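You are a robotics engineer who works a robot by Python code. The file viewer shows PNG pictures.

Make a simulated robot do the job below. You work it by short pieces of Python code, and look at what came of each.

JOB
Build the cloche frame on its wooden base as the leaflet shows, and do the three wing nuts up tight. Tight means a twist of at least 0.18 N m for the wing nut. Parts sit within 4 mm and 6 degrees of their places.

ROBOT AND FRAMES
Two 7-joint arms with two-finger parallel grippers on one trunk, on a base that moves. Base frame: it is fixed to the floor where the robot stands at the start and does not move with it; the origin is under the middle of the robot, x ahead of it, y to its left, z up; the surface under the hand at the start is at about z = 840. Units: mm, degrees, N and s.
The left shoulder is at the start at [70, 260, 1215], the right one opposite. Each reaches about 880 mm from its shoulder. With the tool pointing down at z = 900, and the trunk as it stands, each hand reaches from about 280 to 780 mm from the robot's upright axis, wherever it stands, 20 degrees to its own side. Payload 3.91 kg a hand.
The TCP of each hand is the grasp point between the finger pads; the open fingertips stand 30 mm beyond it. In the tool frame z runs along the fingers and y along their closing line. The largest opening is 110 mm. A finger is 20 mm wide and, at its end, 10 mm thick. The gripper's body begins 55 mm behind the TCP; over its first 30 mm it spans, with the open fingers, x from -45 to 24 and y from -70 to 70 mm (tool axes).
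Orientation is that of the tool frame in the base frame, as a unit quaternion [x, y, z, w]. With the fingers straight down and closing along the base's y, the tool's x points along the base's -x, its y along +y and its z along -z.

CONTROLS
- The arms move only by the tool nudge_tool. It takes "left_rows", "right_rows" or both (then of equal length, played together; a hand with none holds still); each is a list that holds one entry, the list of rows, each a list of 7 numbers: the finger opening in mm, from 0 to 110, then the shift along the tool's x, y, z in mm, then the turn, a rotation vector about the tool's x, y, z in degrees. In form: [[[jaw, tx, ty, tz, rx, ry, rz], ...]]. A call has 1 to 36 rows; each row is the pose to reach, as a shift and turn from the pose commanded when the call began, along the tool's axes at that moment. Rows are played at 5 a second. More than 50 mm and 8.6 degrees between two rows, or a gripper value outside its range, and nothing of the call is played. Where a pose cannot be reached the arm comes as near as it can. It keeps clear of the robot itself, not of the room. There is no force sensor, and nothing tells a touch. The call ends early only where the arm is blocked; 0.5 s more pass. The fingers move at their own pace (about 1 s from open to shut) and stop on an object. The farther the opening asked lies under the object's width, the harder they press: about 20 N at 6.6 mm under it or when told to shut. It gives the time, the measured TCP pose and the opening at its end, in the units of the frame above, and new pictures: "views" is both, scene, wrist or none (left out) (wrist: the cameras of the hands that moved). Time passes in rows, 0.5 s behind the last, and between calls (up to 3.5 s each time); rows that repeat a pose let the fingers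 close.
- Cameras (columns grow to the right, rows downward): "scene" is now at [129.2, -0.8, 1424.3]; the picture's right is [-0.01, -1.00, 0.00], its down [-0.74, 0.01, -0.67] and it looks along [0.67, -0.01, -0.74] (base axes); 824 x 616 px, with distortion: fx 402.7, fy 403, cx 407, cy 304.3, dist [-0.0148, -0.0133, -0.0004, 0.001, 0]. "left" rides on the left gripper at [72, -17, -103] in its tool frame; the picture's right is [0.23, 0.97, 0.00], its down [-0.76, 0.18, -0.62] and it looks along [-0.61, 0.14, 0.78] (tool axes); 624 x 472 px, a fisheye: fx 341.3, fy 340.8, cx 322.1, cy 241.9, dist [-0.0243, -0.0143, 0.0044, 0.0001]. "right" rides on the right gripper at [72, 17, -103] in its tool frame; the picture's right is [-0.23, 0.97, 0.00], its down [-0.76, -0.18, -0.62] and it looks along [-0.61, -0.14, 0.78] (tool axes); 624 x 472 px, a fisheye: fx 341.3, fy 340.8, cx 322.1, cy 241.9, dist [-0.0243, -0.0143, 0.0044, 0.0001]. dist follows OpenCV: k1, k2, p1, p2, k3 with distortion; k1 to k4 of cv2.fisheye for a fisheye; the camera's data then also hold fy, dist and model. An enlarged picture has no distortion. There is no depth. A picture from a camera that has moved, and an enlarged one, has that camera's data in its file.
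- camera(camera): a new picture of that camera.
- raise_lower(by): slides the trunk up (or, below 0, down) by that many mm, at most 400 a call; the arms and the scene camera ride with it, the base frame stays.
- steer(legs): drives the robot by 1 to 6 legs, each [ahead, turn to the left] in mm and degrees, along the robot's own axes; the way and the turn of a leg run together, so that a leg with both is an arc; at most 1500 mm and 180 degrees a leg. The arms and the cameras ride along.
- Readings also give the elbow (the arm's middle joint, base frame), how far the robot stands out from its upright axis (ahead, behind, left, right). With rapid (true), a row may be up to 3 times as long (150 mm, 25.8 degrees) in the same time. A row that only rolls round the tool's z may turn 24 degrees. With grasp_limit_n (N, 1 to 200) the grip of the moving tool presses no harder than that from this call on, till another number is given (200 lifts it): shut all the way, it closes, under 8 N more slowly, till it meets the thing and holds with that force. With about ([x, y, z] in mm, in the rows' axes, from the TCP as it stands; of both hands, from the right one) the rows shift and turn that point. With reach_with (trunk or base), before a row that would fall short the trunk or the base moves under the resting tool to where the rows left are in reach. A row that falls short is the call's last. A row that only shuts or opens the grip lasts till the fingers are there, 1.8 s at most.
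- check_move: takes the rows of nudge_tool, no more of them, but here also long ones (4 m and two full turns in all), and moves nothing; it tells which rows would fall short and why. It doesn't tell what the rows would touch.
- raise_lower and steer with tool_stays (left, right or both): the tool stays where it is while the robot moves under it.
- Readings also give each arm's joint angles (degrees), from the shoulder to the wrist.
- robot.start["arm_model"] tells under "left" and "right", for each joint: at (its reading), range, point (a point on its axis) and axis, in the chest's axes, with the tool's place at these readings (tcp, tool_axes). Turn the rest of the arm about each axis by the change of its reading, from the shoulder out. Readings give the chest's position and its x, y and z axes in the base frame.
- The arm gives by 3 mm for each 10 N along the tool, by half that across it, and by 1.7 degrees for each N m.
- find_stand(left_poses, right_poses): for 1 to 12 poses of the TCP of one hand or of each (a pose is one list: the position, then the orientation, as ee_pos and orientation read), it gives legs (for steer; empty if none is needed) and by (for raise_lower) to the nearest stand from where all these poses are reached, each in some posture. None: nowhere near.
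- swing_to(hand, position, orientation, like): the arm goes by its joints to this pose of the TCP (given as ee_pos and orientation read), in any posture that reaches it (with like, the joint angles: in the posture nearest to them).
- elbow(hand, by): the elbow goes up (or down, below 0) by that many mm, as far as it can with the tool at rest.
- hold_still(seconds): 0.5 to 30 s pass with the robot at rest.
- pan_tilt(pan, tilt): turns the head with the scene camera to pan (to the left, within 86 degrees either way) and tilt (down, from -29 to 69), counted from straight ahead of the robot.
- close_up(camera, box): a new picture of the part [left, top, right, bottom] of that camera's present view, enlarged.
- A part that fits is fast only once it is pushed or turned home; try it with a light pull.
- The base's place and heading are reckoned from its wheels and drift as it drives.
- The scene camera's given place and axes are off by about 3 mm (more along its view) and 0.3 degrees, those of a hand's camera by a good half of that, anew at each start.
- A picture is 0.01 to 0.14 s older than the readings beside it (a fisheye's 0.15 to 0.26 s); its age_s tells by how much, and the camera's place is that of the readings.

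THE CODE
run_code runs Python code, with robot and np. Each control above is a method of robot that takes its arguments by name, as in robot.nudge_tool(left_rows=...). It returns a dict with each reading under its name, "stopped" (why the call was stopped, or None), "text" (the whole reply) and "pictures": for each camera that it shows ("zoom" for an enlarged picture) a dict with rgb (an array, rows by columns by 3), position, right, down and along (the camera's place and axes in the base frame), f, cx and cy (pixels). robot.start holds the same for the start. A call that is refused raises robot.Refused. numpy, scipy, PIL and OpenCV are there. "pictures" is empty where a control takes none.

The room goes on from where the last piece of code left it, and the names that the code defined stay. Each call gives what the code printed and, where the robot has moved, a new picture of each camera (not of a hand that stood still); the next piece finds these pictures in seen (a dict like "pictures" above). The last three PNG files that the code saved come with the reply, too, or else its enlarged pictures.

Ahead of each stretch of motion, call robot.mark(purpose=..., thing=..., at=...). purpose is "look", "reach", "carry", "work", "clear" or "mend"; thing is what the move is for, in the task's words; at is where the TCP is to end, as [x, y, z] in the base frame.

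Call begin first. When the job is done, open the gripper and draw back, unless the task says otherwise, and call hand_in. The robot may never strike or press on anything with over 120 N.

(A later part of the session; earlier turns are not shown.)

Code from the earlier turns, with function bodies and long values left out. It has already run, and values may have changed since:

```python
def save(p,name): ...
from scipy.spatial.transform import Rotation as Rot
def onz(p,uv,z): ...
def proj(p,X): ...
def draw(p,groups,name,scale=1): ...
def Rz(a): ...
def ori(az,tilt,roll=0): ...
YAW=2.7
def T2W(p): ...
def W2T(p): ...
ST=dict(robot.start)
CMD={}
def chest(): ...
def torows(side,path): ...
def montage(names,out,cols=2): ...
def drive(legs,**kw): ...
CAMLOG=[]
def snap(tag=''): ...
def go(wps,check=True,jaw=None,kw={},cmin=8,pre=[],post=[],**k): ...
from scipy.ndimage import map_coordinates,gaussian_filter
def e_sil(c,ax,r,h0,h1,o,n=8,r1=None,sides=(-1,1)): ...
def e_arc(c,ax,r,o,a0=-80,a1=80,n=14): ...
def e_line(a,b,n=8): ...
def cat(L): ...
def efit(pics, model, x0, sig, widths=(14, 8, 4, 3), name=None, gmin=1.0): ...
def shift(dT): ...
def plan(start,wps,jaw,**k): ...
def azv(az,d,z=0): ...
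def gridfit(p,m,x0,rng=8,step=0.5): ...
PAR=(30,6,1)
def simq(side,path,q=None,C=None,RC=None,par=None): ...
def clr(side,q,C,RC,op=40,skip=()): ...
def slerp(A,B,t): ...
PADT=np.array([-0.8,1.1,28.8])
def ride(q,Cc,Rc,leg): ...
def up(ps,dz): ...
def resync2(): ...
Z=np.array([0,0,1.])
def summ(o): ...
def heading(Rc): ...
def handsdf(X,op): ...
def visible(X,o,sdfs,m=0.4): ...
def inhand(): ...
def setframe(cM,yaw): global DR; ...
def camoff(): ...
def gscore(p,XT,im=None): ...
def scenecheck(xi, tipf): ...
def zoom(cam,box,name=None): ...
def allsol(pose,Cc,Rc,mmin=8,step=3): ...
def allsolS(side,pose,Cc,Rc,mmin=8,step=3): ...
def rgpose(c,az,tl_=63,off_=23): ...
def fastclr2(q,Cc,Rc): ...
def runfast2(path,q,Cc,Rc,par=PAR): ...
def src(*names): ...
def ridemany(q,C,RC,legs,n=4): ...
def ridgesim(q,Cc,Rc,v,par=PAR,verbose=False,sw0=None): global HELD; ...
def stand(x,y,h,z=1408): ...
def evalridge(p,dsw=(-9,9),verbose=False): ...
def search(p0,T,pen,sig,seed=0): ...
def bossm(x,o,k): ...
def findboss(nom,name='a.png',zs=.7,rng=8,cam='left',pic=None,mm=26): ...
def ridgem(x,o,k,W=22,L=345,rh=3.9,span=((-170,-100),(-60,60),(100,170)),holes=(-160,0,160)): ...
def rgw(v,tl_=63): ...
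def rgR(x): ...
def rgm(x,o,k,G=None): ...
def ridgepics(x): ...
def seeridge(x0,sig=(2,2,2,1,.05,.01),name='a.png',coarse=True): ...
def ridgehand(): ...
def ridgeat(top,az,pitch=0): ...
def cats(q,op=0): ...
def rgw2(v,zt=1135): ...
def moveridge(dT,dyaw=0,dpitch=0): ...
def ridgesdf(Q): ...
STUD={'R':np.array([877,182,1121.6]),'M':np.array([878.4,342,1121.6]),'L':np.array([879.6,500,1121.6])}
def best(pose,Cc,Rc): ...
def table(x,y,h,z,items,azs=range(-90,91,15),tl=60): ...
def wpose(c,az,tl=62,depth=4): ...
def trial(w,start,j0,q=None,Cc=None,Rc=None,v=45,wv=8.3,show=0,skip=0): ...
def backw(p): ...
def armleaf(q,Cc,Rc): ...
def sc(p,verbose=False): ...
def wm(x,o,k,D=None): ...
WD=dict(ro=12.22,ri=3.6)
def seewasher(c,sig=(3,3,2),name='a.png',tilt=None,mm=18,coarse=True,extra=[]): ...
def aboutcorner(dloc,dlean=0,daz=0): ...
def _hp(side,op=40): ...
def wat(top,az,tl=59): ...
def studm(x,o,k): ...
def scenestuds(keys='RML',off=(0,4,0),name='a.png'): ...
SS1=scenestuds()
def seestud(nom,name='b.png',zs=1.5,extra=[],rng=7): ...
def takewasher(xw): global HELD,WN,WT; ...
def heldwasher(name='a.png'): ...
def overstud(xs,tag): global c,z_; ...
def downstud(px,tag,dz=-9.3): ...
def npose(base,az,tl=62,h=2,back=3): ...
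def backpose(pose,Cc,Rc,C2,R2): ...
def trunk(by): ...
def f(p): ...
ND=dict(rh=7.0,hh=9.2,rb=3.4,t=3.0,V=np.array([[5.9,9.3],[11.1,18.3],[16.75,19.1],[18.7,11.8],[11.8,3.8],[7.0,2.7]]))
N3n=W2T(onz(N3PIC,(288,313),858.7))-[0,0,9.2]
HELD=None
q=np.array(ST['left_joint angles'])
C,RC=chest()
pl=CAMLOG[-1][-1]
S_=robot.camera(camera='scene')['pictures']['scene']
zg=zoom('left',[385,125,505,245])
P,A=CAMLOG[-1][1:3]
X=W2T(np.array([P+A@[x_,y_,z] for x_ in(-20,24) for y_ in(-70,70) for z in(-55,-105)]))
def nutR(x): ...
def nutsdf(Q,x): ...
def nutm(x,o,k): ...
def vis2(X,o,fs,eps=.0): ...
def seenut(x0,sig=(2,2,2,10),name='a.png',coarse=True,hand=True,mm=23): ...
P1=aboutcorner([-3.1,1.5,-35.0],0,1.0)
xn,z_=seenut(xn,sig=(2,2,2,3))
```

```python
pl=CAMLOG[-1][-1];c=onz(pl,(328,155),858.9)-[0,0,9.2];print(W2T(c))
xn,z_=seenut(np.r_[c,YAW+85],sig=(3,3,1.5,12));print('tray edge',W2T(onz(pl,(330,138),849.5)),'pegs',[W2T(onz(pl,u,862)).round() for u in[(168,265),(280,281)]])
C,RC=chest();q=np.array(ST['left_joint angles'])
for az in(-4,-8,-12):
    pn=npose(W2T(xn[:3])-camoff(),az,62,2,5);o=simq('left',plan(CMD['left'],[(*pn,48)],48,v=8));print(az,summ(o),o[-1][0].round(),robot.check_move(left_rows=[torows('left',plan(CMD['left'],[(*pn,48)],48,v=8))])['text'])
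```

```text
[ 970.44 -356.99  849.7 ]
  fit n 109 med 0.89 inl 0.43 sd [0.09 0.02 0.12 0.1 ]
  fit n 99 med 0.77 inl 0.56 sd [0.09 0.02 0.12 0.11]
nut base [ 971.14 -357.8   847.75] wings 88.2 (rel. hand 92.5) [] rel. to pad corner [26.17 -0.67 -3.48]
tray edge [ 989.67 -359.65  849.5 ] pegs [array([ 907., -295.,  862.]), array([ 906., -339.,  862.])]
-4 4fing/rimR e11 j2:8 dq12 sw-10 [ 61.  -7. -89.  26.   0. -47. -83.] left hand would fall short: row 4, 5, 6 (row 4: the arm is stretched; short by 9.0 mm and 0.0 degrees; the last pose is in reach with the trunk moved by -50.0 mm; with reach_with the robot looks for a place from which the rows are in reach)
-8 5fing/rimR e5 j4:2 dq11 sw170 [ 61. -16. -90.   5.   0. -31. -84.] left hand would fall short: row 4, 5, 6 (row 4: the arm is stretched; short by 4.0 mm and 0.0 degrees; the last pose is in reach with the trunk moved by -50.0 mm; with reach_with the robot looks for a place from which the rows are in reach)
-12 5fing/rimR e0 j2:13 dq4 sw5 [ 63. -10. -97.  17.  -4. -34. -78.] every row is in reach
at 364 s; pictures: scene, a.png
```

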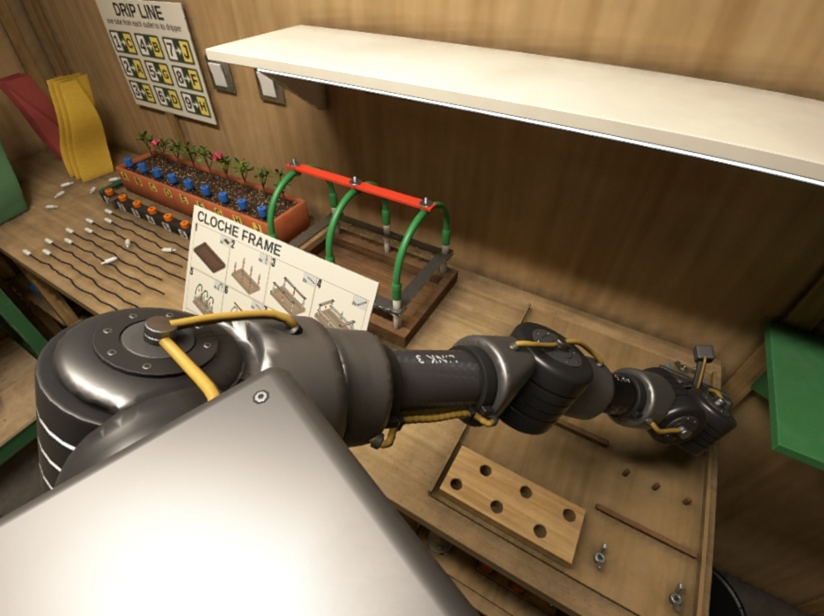

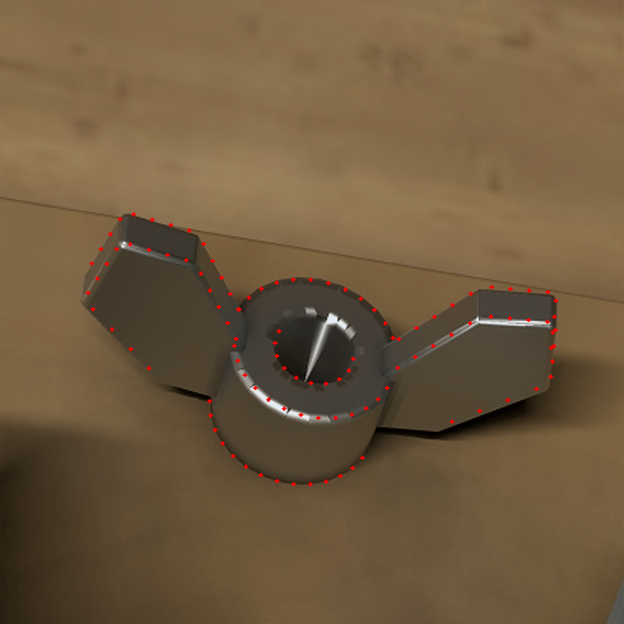

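```python
pn=npose(np.r_[970.6,-357.3,849.3]-camoff()*[1,.5,.5],-11.5,62,2.5,5)
robot.mark(purpose='mend',thing='first wing nut',at=pn[0].round().tolist())
P0,A0=CMD['left'];w=[(P0+0.3*(pn[0]-P0),slerp(A0,pn[1],.6),48),(pn[0]+0.1*(P0-pn[0]),pn[1],48),(*pn,48,.15)]
trial(w,CMD['left'],48,v=10,wv=4)
go(w,v=10,w=4,blend=2,cmin=2);snap('astride N3 b');xn,z_=seenut(xn,sig=(2,2,1.5,3))
```

```text
8 6fing/rimR e0 j2:13 dq3 sw4 [ 63.  -9. -97.  18.  -4. -35. -78.]
   8 6fing/rimR e0 j2:13 dq3 sw5 [ 63. -10. -97.  18.  -4. -35. -77.]
8 rows; sim end [ 63.  -9. -97.  18.  -4. -35. -78.] sw5 min (6.0, 'fing', 'rimR') every row is in reach
t 365.9 left tipT [ 982.23 -356.43  859.33] err [ 1.46  1.64 -1.94] [0.14, 0.16, -0.1] open 48.3 q [62.1, -10.1, -93.1, 16.3, -1.8, -33.8, -82.1] sw -1 clr (7.1, 'fing', 'rimR') cz 1277.4 stopped None
cam-cmd [-0.29  1.3  -1.16] [0.1  0.18 0.03] cam-meas [-1.75 -0.34  0.78] [-0.04  0.02  0.12]
  fit n 98 med 0.95 inl 0.43 sd [0.07 0.03 0.14 0.08]
  fit n 93 med 0.69 inl 0.70 sd [0.08 0.03 0.14 0.08]
nut base [ 970.26 -354.46  849.29] wings 88.3 (rel. hand 99.7) [] rel. to pad corner [-4.31  1.27 -1.86]
at 366 s; pictures: scene, left, a.png
```

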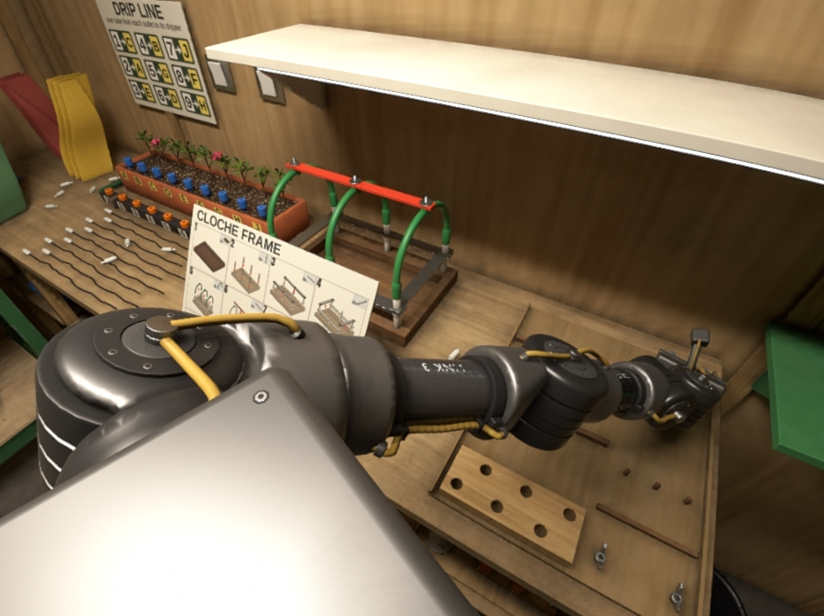

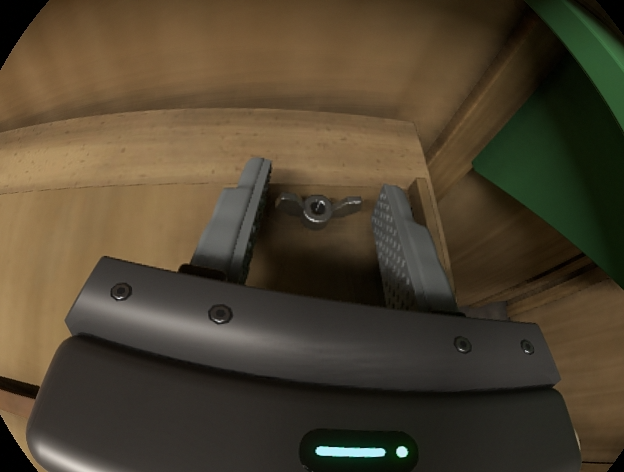

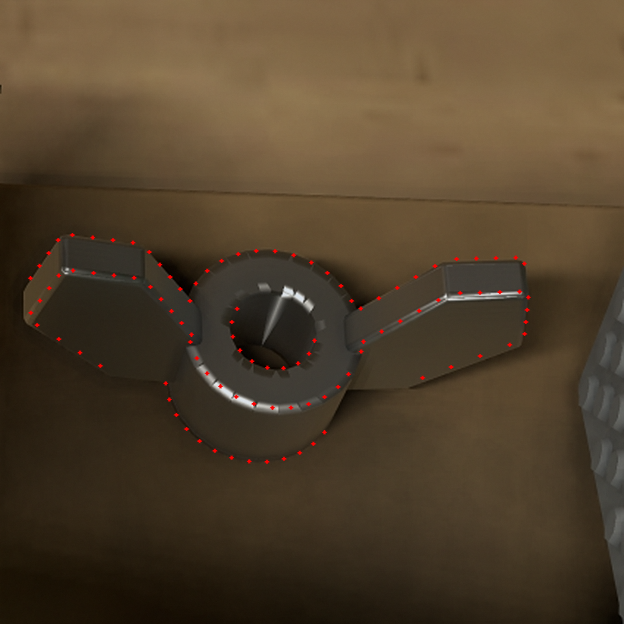

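```python
P1=aboutcorner([0.5,1.2,0.3]);go([(*P1,48)],v=7,cmin=-5,post=[0],n=1);snap('N3 gripped');xn,z_=seenut(np.r_[xn[:4],0,0],sig=(1,1,1,3,2,2),name='b.png')
def takenut(xn):
    global NT,NR,HELD
    P,A=CAMLOG[-1][1:3];NT=A.T@(xn[:3]-P);NR=A.T@nutR(xn);V=ND['V'];X=np.array([[s*r,0,z] for s in(-1,1) for r,z in V]+[[7*np.cos(a),7*np.sin(a),0] for a in np.linspace(0,6,8)]);HELD=NT+X@NR.T
def nuthand():
    P,A=CAMLOG[-1][1:3];R=A@NR;n=R[:,2];rv=np.cross(Z,n);rv=rv/max(np.linalg.norm(rv),1e-9)*np.arccos(min(1,n[2]));R0=Rot.from_rotvec(rv).as_matrix().T@R
    return np.r_[P+A@NT,np.degrees(np.arctan2(R0[1,0],R0[0,0])),np.degrees(rv[:2])]
takenut(xn);GRIPW=36
robot.mark(purpose='carry',thing='first wing nut',at=T2W(STUD['R']-[20,0,-20]).round().tolist())
go([(*shift([-6,2,20]),0)],v=8,cmin=0);snap('N3 lifted');xi=nuthand();xn,z_=seenut(xi,sig=(1,1,1,3,3,3),coarse=False);print(W2T(xi[:3]),xi[3:]-[YAW,0,0])
```

```text
2 rows; sim end [ 62.  -8. -93.  20.  -2. -36. -82.] sw-3 min (7.2, 'fing', 'rimR') every row is in reach
t 367.3 left tipT [ 982.69 -357.2   859.84] err [ 1.2  -0.15 -1.74] [0.04, 0.17, -0.15] open 36.2 q [62.2, -10.1, -93.2, 16.3, -1.9, -33.6, -82.1] sw -1 clr (12.0, 'fing', 'rimR') cz 1277.4 stopped None
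cam-cmd [ 0.37  0.27 -0.45] [ 0.04  0.09 -0.15] cam-meas [-0.83  0.42  1.29] [-0.   -0.08  0.  ]
  fit n 86 med 0.91 inl 0.43 sd [0.1  0.06 0.2  0.17 0.21 0.12]
  fit n 84 med 0.63 inl 0.60 sd [0.1  0.06 0.19 0.19 0.24 0.13]
nut base [ 971.17 -355.57  850.  ] wings 88.1 (rel. hand 99.7) [ 0.36 -0.55] rel. to pad corner [-4.59  0.12 -2.2 ]
5 rows; sim end [ 64.  -2. -92.  36.  -4. -45. -81.] sw-4 min (13.7, 'fing', 'rimR') every row is in reach
t 368.6 left tipT [ 976.43 -354.    880.84] err [ 0.94  1.04 -0.74] [0.04, 0.17, -0.15] open 36.2 q [64.0, -2.5, -92.4, 34.0, -3.9, -43.7, -81.3] sw -4 clr (19.4, 'fing', 'rimR') cz 1277.4 stopped None
cam-cmd [ 0.33  0.07 -1.19] [ 0.06  0.12 -0.08] cam-meas [-0.61 -0.98 -0.45] [ 0.02 -0.05  0.07]
  fit n 91 med 0.87 inl 0.44 sd [0.1  0.06 0.2  0.14 0.18 0.12]
  fit n 85 med 0.61 inl 0.65 sd [0.09 0.06 0.19 0.14 0.19 0.13]
nut base [ 964.48 -353.38  870.37] wings 89.1 (rel. hand 100.7) [ 1.47 -0.64] rel. to pad corner [-5.29  0.34 -1.08]
[ 965.12 -353.74  869.25] [88.12  0.39 -0.53]
at 369 s; pictures: scene, left, b.png, a.png
```

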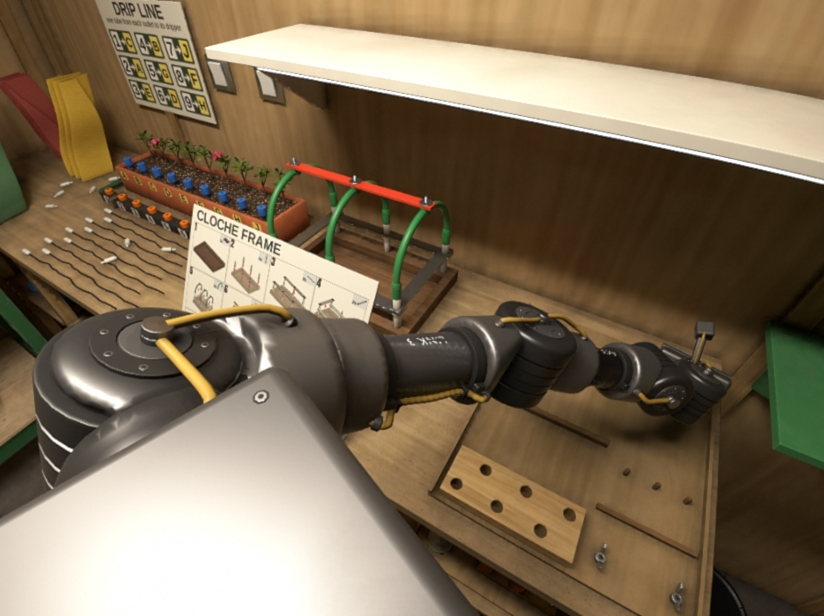

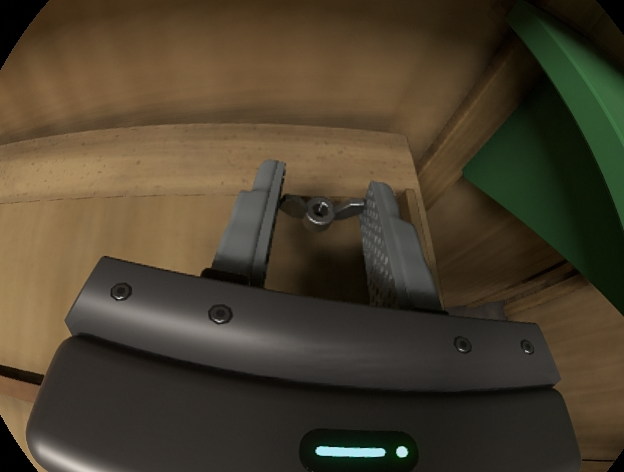

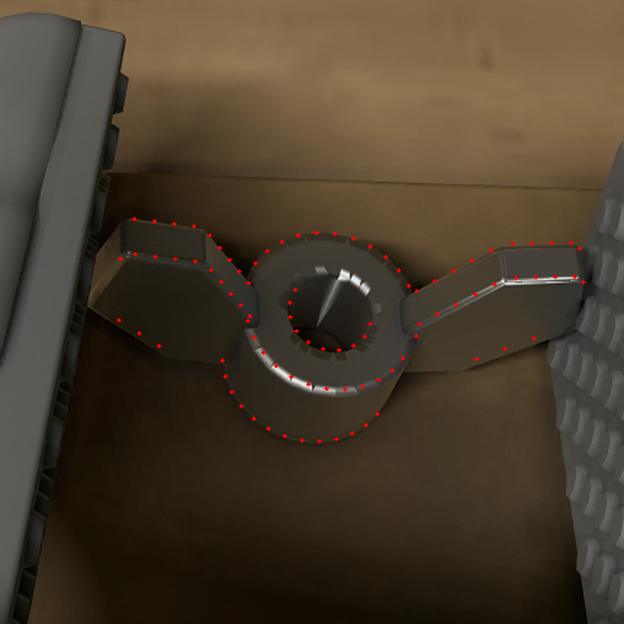

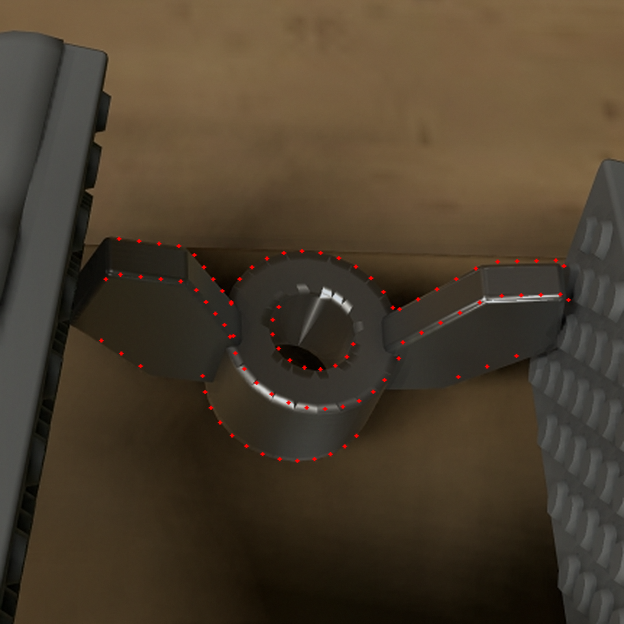

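```python
NPICS=[z_];xm_=(xn+xi)/2;takenut(np.r_[xm_[:4],0,0])
def nat(base,az,tl=62):
    A=ori(az+YAW,tl,180);return T2W(np.array(base,float))-A@NT,A
C,RC=chest();q=np.array(ST['left_joint angles']);C4=np.r_[C[:2],1408]
print([clr('left',q,C+[0,0,dz],RC,36) for dz in range(20,131,22)])
for lg in([-103,3],[-103,7]):
    C5,R5,ps,m=ride(q,C4,RC,lg);print(lg,C5.round(),heading(R5),m,W2T(ps[0]));s=STUD['R']
    w=[(*nat([850,-60,1085],8),0),(*nat([845,90,1124.5],32),0),(*nat(s+azv(45,-26,3),45),0),(*nat(s+[0,0,3],45),0)]
    pth,res=trial(w,ps,0,q,C5,R5)
    for par,o in zip((PAR,'th'),res):
        sw_=[(0,*nat(s+[0,0,-1],a)) for a in np.linspace(45,-50,13)];o2=simq('left',sw_,o[-1][0],C5,R5,par);print('    ',summ(o2),[int(fastclr2(x_[0],C5,R5)) for x_ in o2[::2]],o2[-1][0].round())
```

```text
[(33.8, 'fing', 'rimR'), (42.8, 'body', 'green'), (45.1, 'body', 'green'), (50.5, 'body', 'green'), (59.6, 'fing', 'wall'), (59.6, 'fing', 'wall')]
[-103, 3] [  72. -112. 1408.] -14.217306895570038 (89.6, 'fing', 'wall') [ 863.53 -275.85 1024.67]
   13 1held/hoopR e0 j6:17 dq11 sw-21 [ 53.  41. -52.  80. -17. -93. -78.]
   13 1held/hoopR e0 j6:17 dq11 sw-20 [ 54.  40. -49.  78. -33. -93. -65.]
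     3held/hoopR e0 j6:22 dq11 sw3 [43, 62, 73, 76, 70, 59, 39] [  59.   63.  -63.   63.  -31.   25. -120.]
     3held/hoopR e0 j6:22 dq11 sw9 [48, 62, 72, 75, 69, 56, 39] [  65.   64.  -77.   64.  -22.   27. -113.]
[-103, 7] [  72. -116. 1408.] -10.217306895570038 (86.2, 'fing', 'wall') [ 871.7  -223.33 1024.67]
   12 1held/hoopR e0 j6:20 dq11 sw-20 [ 58.  35. -57.  74. -18. -91. -77.]
   12 1held/hoopR e0 j6:20 dq11 sw-18 [ 59.  35. -56.  73. -32. -90. -65.]
     3held/hoopR e0 j6:24 dq12 sw5 [43, 63, 73, 76, 70, 59, 40] [  66.   56.  -72.   57.  -30.   28. -120.]
     3held/hoopR e0 j6:25 dq12 sw10 [49, 63, 72, 75, 69, 56, 38] [  71.   57.  -83.   59.  -22.   29. -113.]
at 369 s; pictures: none, as the robot has not moved
```

```python
trunk(130);drive([[-103,3]]);resync2();S_=robot.camera(camera='scene')['pictures']['scene']
def scenewashers(keys='RML',off=(-1,-1,0),name='a.png'):
    S_=robot.camera(camera='scene')['pictures']['scene'];out={}
    m=lambda x,o,k:cat([e_sil(x[:3],Z,2.95,-9,-2.5,o,6),e_arc(x[:3]-12*Z,Z,12.3,o,-150,150,24)])
    for i,k in enumerate(keys):
        c=T2W(STUD[k]+off);u=proj(S_,c-[0,0,6]);z_=zoom('scene',[u[0]-18,u[1]-14,u[0]+18,u[1]+14]);x=efit([z_],m,gridfit(z_,m,c,9,.33),[3,3,.01],widths=(6,4,3),name='f%d.png'%i);out[k]=W2T(x)
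    montage(['f%d.png'%i for i in range(len(keys))],name);return out
SS3=scenewashers();print({k:SS3[k]-SS1[k] for k in SS3})
```

```text
t 370.8 left tipT [ 977.39 -355.   1009.13] err [ 1.89 -0.   -2.44] [0.14, 0.16, -0.1] open 36.2 q [63.5, -2.6, -91.1, 33.8, -2.8, -43.7, -83.3] sw -6 clr (59.6, 'fing', 'wall') cz 1408.1 stopped None
t 370.8 right tipT [ 374.63 -741.6  1126.6 ] err [-1.21 -0.89 -0.5 ] [0.1, -0.01, 0.21] open 110.1 q [127.4, 69.2, -136.9, 116.8, -74.4, 6.1, 133.2] sw 30 clr (362.9, 'w6', 'shelf') cz 1408.1 stopped None
None chest z 1277.4 -> 1408.1
t 372.7 left tipT [ 891.42 -281.63 1007.73] err [ 3.64  6.53 -3.84] [0.11, 0.18, 0.24] open 36.2 q [63.5, -2.5, -91.0, 33.9, -2.9, -43.7, -83.3] sw -6 clr (129.0, 'cam', 'lamp') cz 1408.1 stopped None
t 372.7 right tipT [ 311.16 -698.93 1126.3 ] err [ 4.94  1.96 -0.8 ] [-0.01, 0.0, 0.38] open 110.1 q [127.5, 69.3, -136.9, 116.8, -74.4, 6.1, 133.2] sw 30 clr (377.3, 'fing', 'rimN') cz 1408.1 stopped None
None [73.3, -112.3, -14.6] [75.1, -113.5, 1408.1] [[0.9692, -0.2464, -0.0023], [0.2464, 0.9692, 0.0007], [0.0021, -0.0012, 1.0]]
resync by [ 3.47  6.72 -3.37]
  fit n 31 med 0.39 inl 0.77 sd [0.06 0.05 0.01]
  fit n 36 med 0.55 inl 0.58 sd [0.06 0.06 0.01]
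  fit n 30 med 0.59 inl 0.67 sd [0.09 0.07 0.01]
{'R': array([ 0.99, -2.08, -0.  ]), 'M': array([ 2.77, -0.77,  0.  ]), 'L': array([ 2.44, -1.48,  0.  ])}
at 373 s; pictures: scene, right, left, f1.png, f2.png, a.png
```

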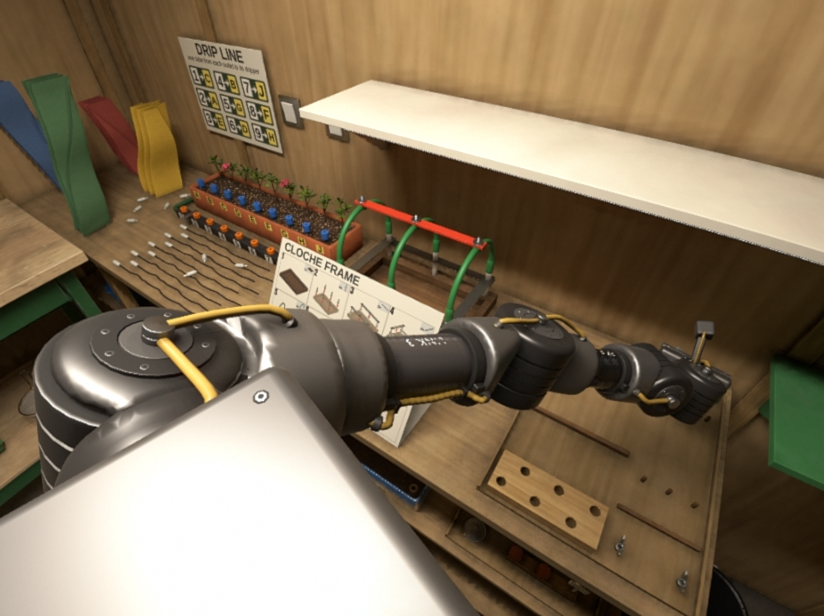

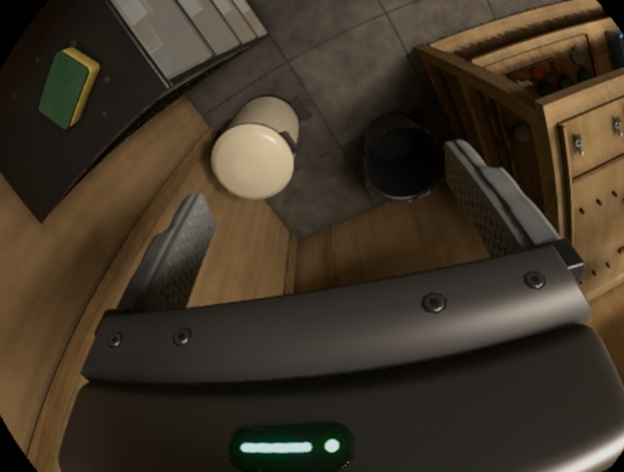

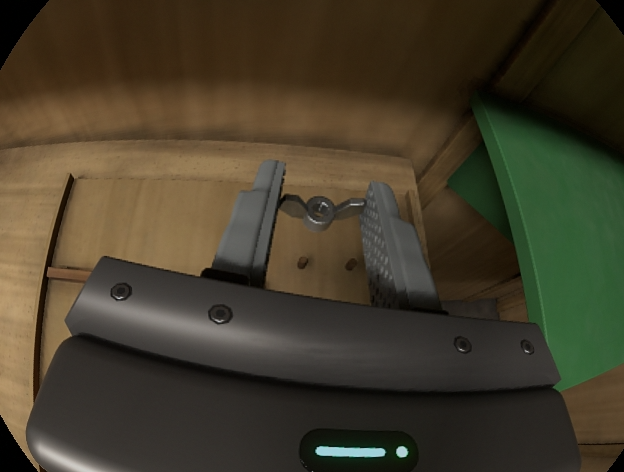

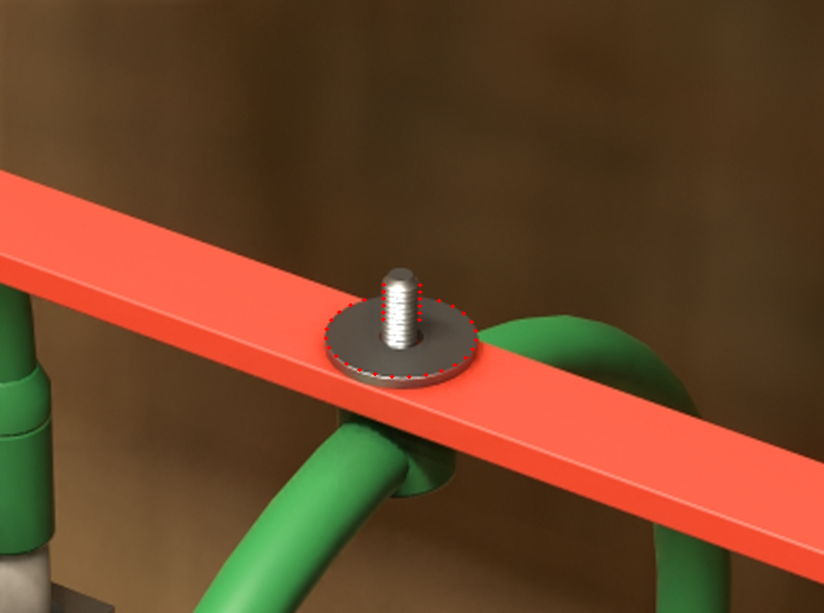

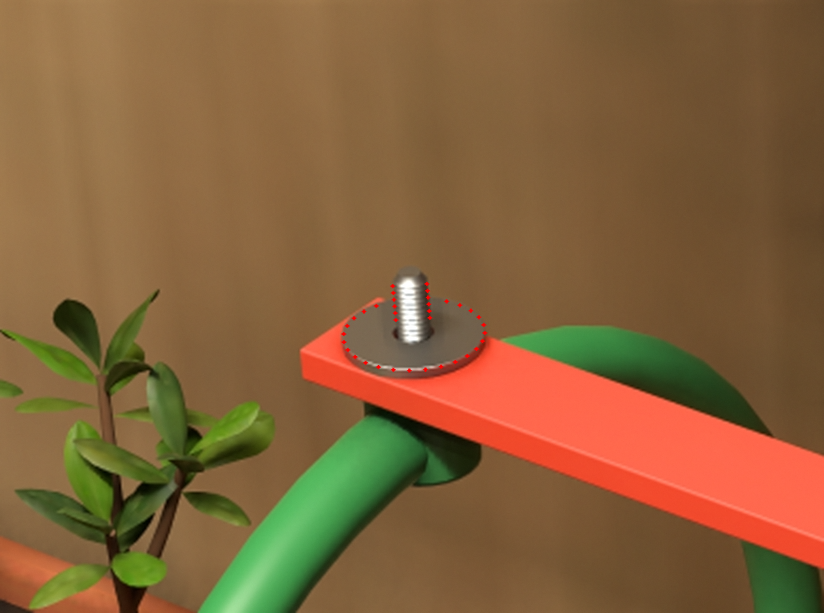

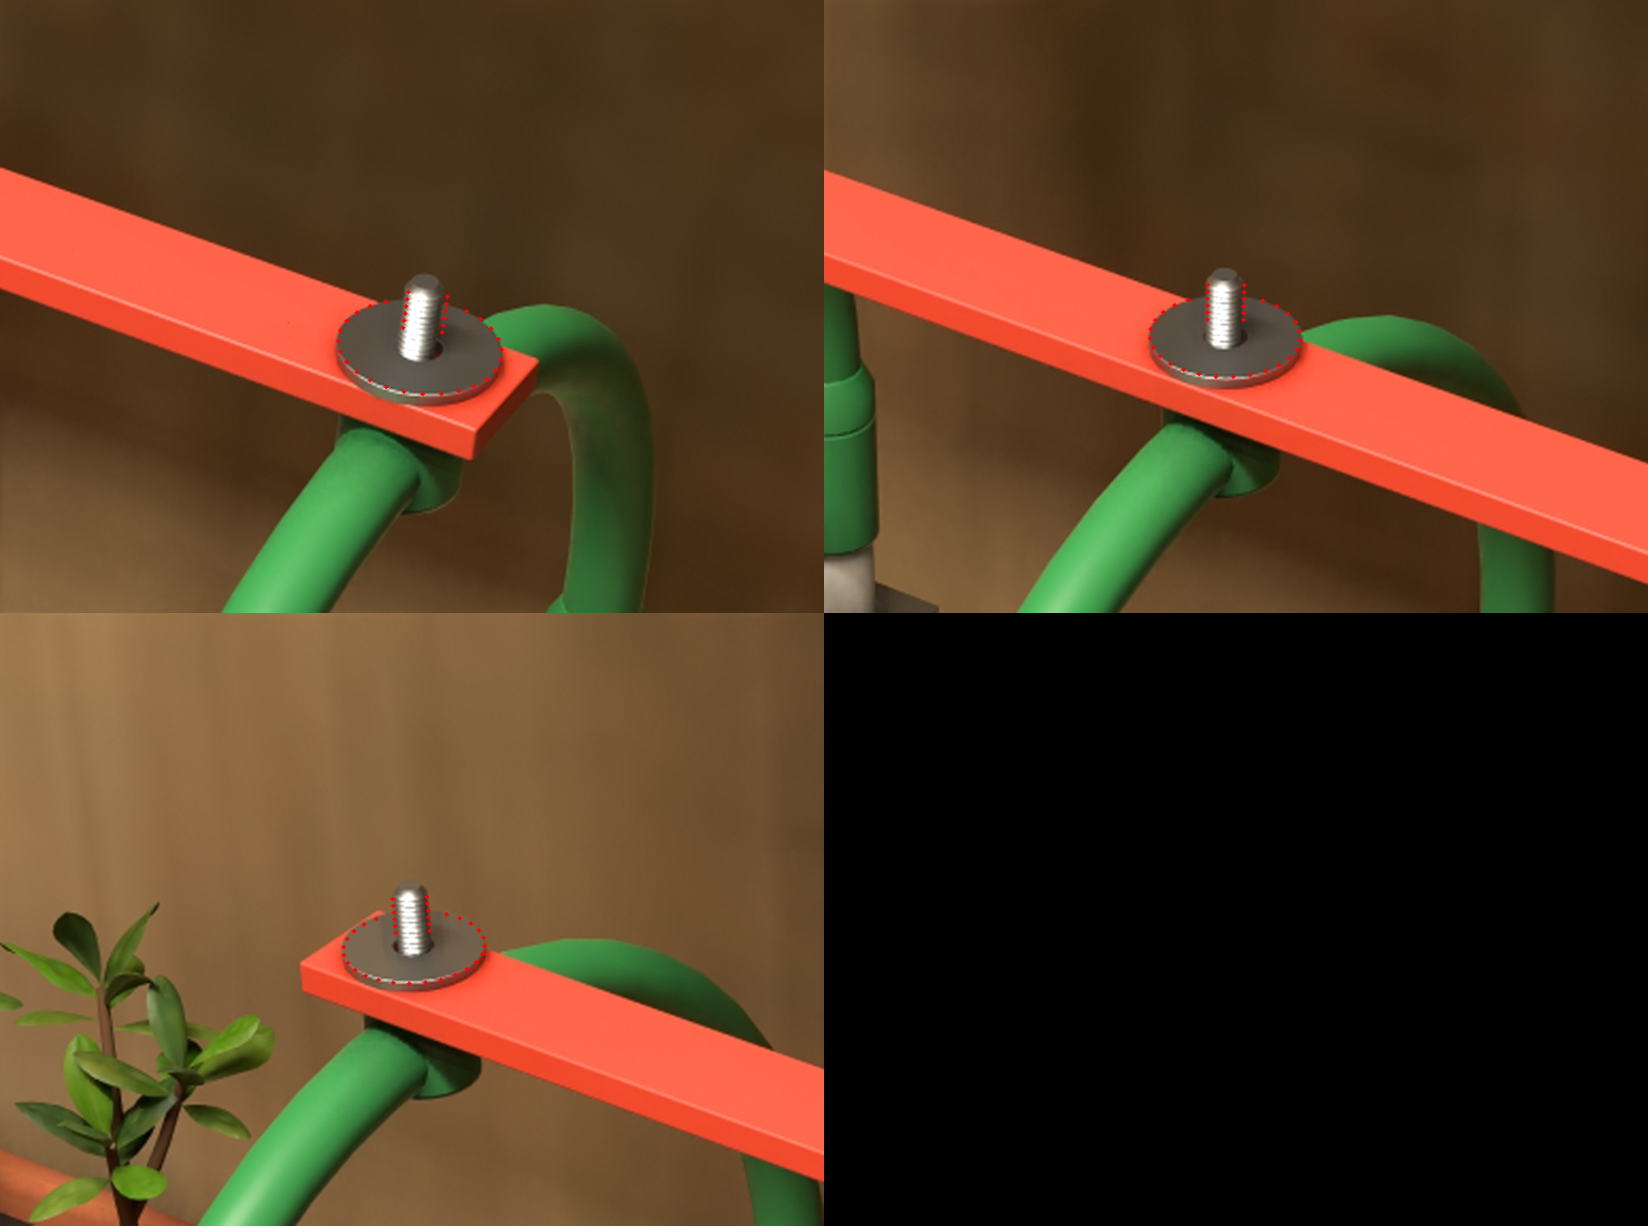

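```python
for k in STUD:STUD[k]=STUD[k]+[1.2,-0.8,0]
setframe(STUD['M'][:2],-0.95);s=STUD['R']
w=[(*nat([850,-60,1085],8),0),(*nat([845,90,1123.5],32),0),(*nat(s+azv(45,-31,2),45),0),(*nat(s+azv(45,-26,2),45),0,.12)]
trial(w,CMD['left'],0,v=42)
go(w,v=42,w=8,blend=15,cmin=5);snap('N3 short of R');xi=nuthand();xn,z_=seenut(xi,sig=(1,1,1,3,3,3),coarse=False);NPICS.append(z_);print(W2T(xi[:3]),xi[3:]-[YAW,0,0])
def seepost(nom,name='b.png',zs=2,extra=[]):
    # stud tip from the stud's sides and tip, height from the washer's size
    p=CAMLOG[-1][-1];c=T2W(np.array(nom,float));u=proj(p,c-[0,0,8]);h=18*p['f']/np.linalg.norm(c-p['position']);z_=zoom('left',[u[0]-h,u[1]-h,u[0]+h,u[1]+h]);o=np.array(p['position'])
    m1=lambda x,o,k:cat([e_sil(x[:3],Z,2.95,-10,-2.5,o,7),e_arc(x[:3],Z,1.97,o,-180,160,16)])
    x=gridfit(z_,m1,c,7,.2);m0=lambda x,o,k:cat([m1(x,o,k),e_arc(x[:3]+[x[3],x[4],-12],Z,WD['ro'],o,-180,170,36)]);x=np.r_[x,0,0]
    for wd in((12,8,5),(4,3)):
        ms=visible(m0(x,o,0)[0],o,[lambda Q:handsdf(Q,ST['left_opening']),*extra]);x=efit([z_],lambda x,o,k:tuple(v[ms] for v in m0(x,o,k)),x,[3,3,zs,.6,.6],widths=wd,name=name)
    print('stud tip',W2T(x[:3]),x[3:]);return x[:3]
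xs=seepost(s,extra=[lambda Q:nutsdf(Q,xn)]);print('stud - nut',W2T(xs-xi[:3]),W2T(xs-xn[:3]))
```

```text
14 5cam/lamp e0 j6:16 dq11 sw-22 [ 52.  40. -53.  85. -13. -98. -80.]
   14 5cam/lamp e0 j6:16 dq11 sw-23 [ 51.  39. -48.  84. -27. -98. -71.]
14 rows; sim end [ 52.  40. -53.  85. -13. -98. -80.] sw-23 min (5.7, 'cam', 'lamp') every row is in reach
t 375.8 left tipT [ 865.77  169.12 1136.83] err [-1.47  1.34  2.69] [-0.15, 0.11, -0.14] open 36.2 q [51.2, 40.3, -50.6, 84.7, -16.9, -97.5, -77.9] sw -23 clr (5.3, 'cam', 'lamp') cz 1408.4 stopped None
cam-cmd [-1.52  2.31  2.53] [-0.29  0.11 -0.13] cam-meas [-0.05  0.97 -0.16] [-0.14 -0.    0.  ]
  fit n 86 med 0.78 inl 0.51 sd [0.09 0.06 0.18 0.17 0.16 0.18]
  fit n 74 med 0.50 inl 0.73 sd [0.1  0.06 0.19 0.18 0.17 0.18]
nut base [ 858.06  161.3  1126.8 ] wings 145.1 (rel. hand 100.3) [0.56 0.3 ] rel. to pad corner [-5.43  0.31 -0.88]
[ 858.47  161.58 1126.05] [145.06  -0.22  -0.  ]
  fit n 54 med 0.40 inl 0.74 sd [0.16 0.1  0.27 0.03 0.04]
  fit n 48 med 0.32 inl 0.85 sd [0.18 0.12 0.31 0.03 0.04]
stud tip [ 878.67  175.42 1122.82] [ 0.37 -0.28]
stud - nut [20.2  13.85 -3.24] [20.6  14.12 -3.98]
at 376 s; pictures: scene, left, a.png, b.png
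```

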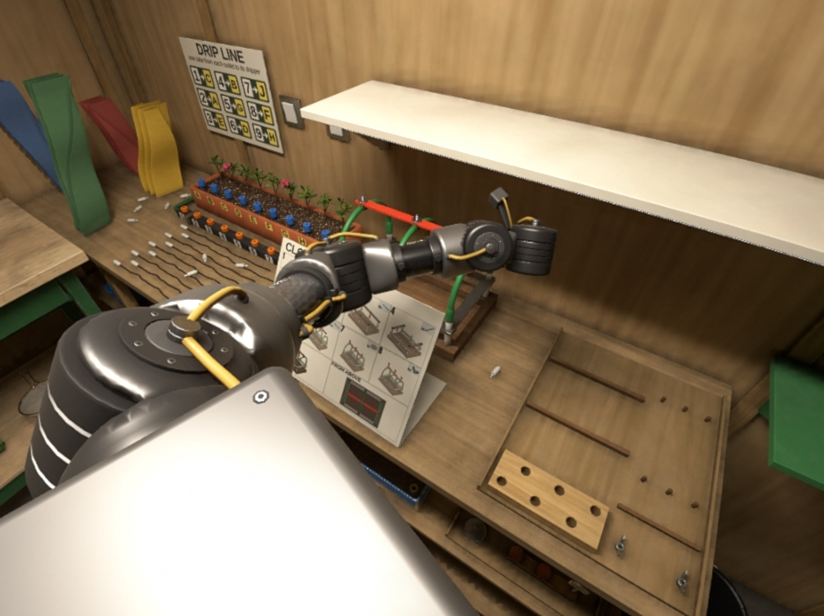

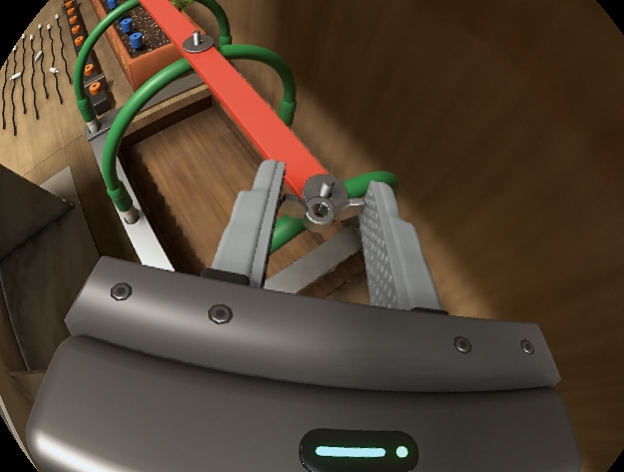

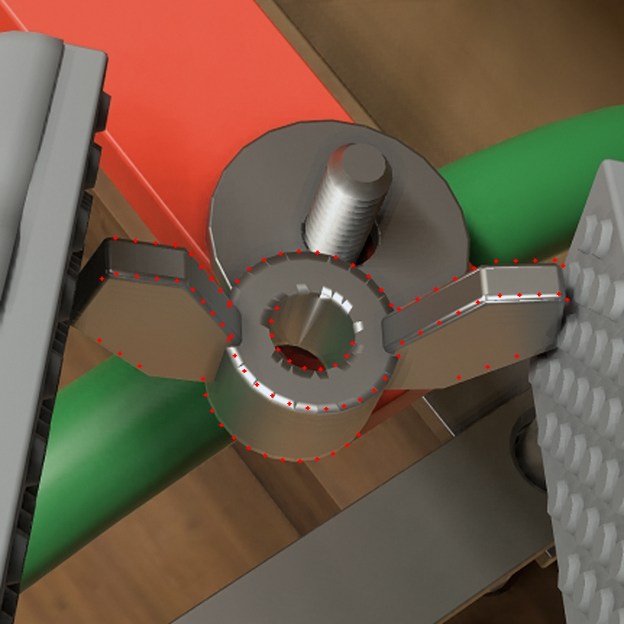

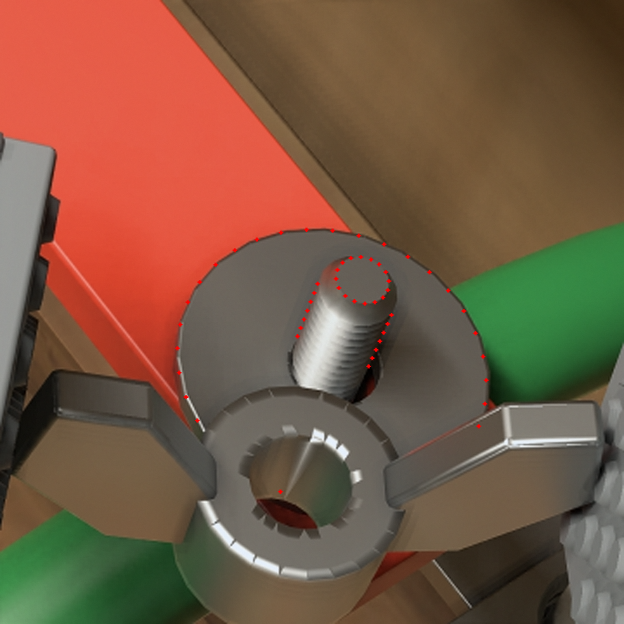

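```python
d=W2T(xs-(xi[:3]+xn[:3])/2);takenut(np.r_[(xi[:3]+xn[:3])/2,xi[3:]]);print(d)
go([(*shift([d[0]*.88,d[1]*.88,0]),0),(*shift([d[0],d[1],d[2]+1.4]),0,.15)],v=14,blend=1,cmin=-50);snap('N3 over R')
WOFF=np.array([0.37,-0.28])
def underwasher(xi,zguess,woff,name='a.png',zs=2):
    # the washer's rim around the hub gives the stud's place while the nut hides it
    p=CAMLOG[-1][-1];c=np.r_[xi[:2]+woff,zguess];u=proj(p,xi[:3]);h=24*p['f']/np.linalg.norm(xi[:3]-p['position']);z_=zoom('left',[u[0]-h,u[1]-h,u[0]+h,u[1]+h]);o=np.array(p['position'])
    m0=lambda x,o,k:e_arc(x[:3],Z,WD['ro'],o,-180,175,72);x=c.copy();ms=visible(m0(x,o,0)[0],o,[lambda Q:handsdf(Q,ST['left_opening']),lambda Q:nutsdf(Q,xi)-.8])
    x=gridfit(z_,lambda x,o,k:tuple(v[ms] for v in m0(x,o,k)),x,3,.2)
    for wd in((8,5),(4,3)):
        ms=visible(m0(x,o,0)[0],o,[lambda Q:handsdf(Q,ST['left_opening']),lambda Q:nutsdf(Q,xi)-.8]);x=efit([z_],lambda x,o,k:tuple(v[ms] for v in m0(x,o,k)),x,[2,2,zs],widths=wd)
    X=nutm(xi,o,0)[0];draw(z_,[m0(x,o,0)[0][ms],X[vis2(X,o,[lambda Q:nutsdf(Q,xi)]*2)]],name);st=np.r_[x[:2]-woff,x[2]+12];print('stud tip',W2T(st),'stud - nut base',W2T(st-xi[:3]));return st
xi=nuthand();st=underwasher(xi,xs[2]-12,WOFF)
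```

```text
[20.4  13.98 -3.61]
6 rows; sim end [ 54.  40. -53.  79. -17. -93. -77.] sw-21 min (0.0, 'held', 'hoopR') every row is in reach
t 377.4 left tipT [ 888.49  184.09 1133.14] err [0.76 2.4  1.2 ] [-0.29, -0.05, -0.27] open 36.2 q [53.4, 40.3, -52.1, 79.3, -17.2, -92.9, -77.8] sw -22 clr (2.2, 'held', 'hoopR') cz 1408.4 stopped None
cam-cmd [-1.05  1.96  1.99] [-0.25  0.07 -0.2 ] cam-meas [-1.81 -0.44  0.79] [0.04 0.13 0.07]
  fit n 47 med 0.27 inl 0.89 sd [0.06 0.04 0.18]
  fit n 46 med 0.26 inl 0.98 sd [0.07 0.04 0.19]
stud tip [ 878.61  175.89 1123.61] stud - nut base [-0.56  0.81 -0.08]
at 377 s; pictures: scene, left, a.png
```

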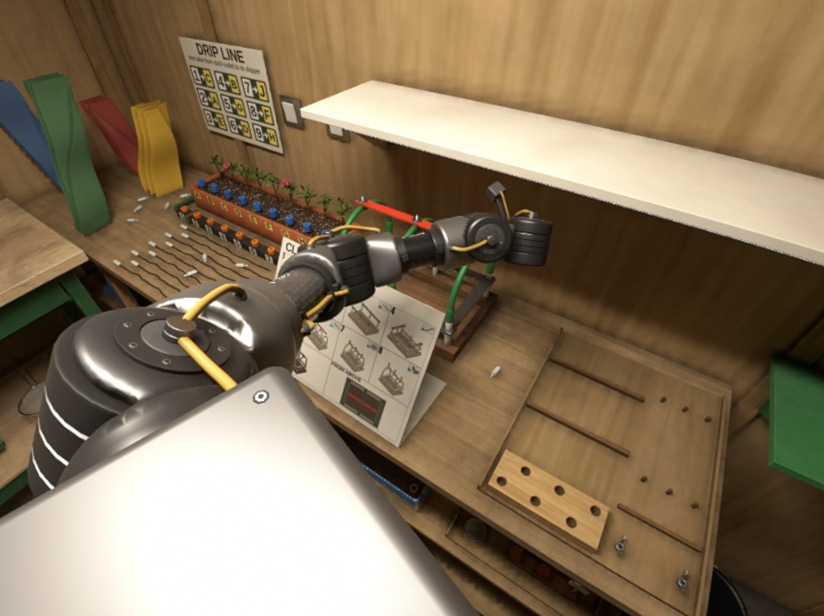

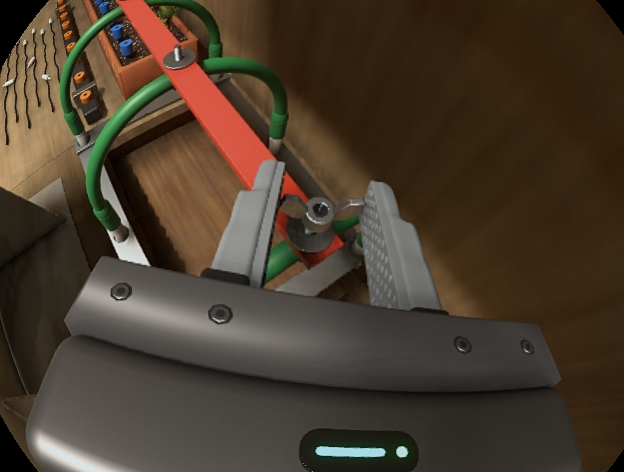

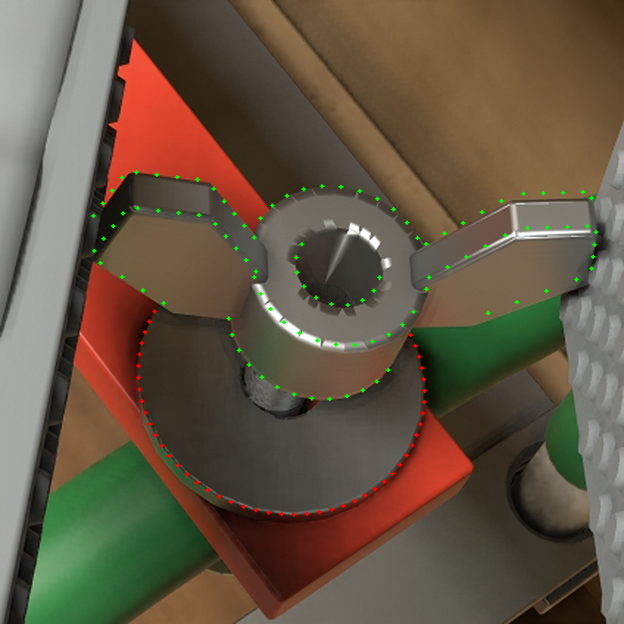

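```python
robot.mark(purpose='work',thing='first wing nut',at=shift([0,0,-3])[0].round().tolist())
go([(*shift([-0.5,0.7,-0.8]),0),(*shift([-0.5,0.7,-3.2]),0)],v=1.5,blend=.2,cmin=-50,post=[0]);snap('N3 on tip');xi=nuthand();st=underwasher(xi,st[2]-12,WOFF);xn,z_=seenut(xi,sig=(1,1,1,3,3,3),coarse=False,name='b.png');print(W2T(xi[:3]),xi[3:]-[YAW,0,0])
```

```text
6 rows; sim end [ 54.  40. -54.  79. -17. -93. -77.] sw-21 min (0.3, 'held', 'hoopR') every row is in reach
t 378.7 left tipT [ 887.11  184.45 1130.14] err [-0.12  2.07  1.4 ] [-0.29, -0.05, -0.27] open 36.2 q [53.4, 40.3, -52.6, 79.1, -17.0, -92.6, -77.4] sw -21 clr (1.9, 'held', 'hoopR') cz 1408.4 stopped None
cam-cmd [-1.37  2.53  1.29] [-0.18  0.12 -0.22] cam-meas [-1.25  0.46 -0.11] [0.11 0.18 0.05]
  fit n 48 med 0.46 inl 0.75 sd [0.07 0.04 0.17]
  fit n 47 med 0.26 inl 0.94 sd [0.07 0.04 0.18]
stud tip [ 877.29  176.08 1122.23] stud - nut base [-1.03 -0.29  2.44]
  fit n 88 med 0.74 inl 0.53 sd [0.09 0.05 0.18 0.17 0.15 0.17]
  fit n 80 med 0.49 inl 0.75 sd [0.09 0.06 0.18 0.19 0.16 0.2 ]
nut base [ 878.28  176.4  1119.84] wings 145.1 (rel. hand 100.4) [0.82 0.46] rel. to pad corner [-5.2   0.32 -1.22]
[ 878.33  176.37 1119.79] [144.97  -0.11   0.01]
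at 379 s; pictures: scene, left, a.png, b.png
```

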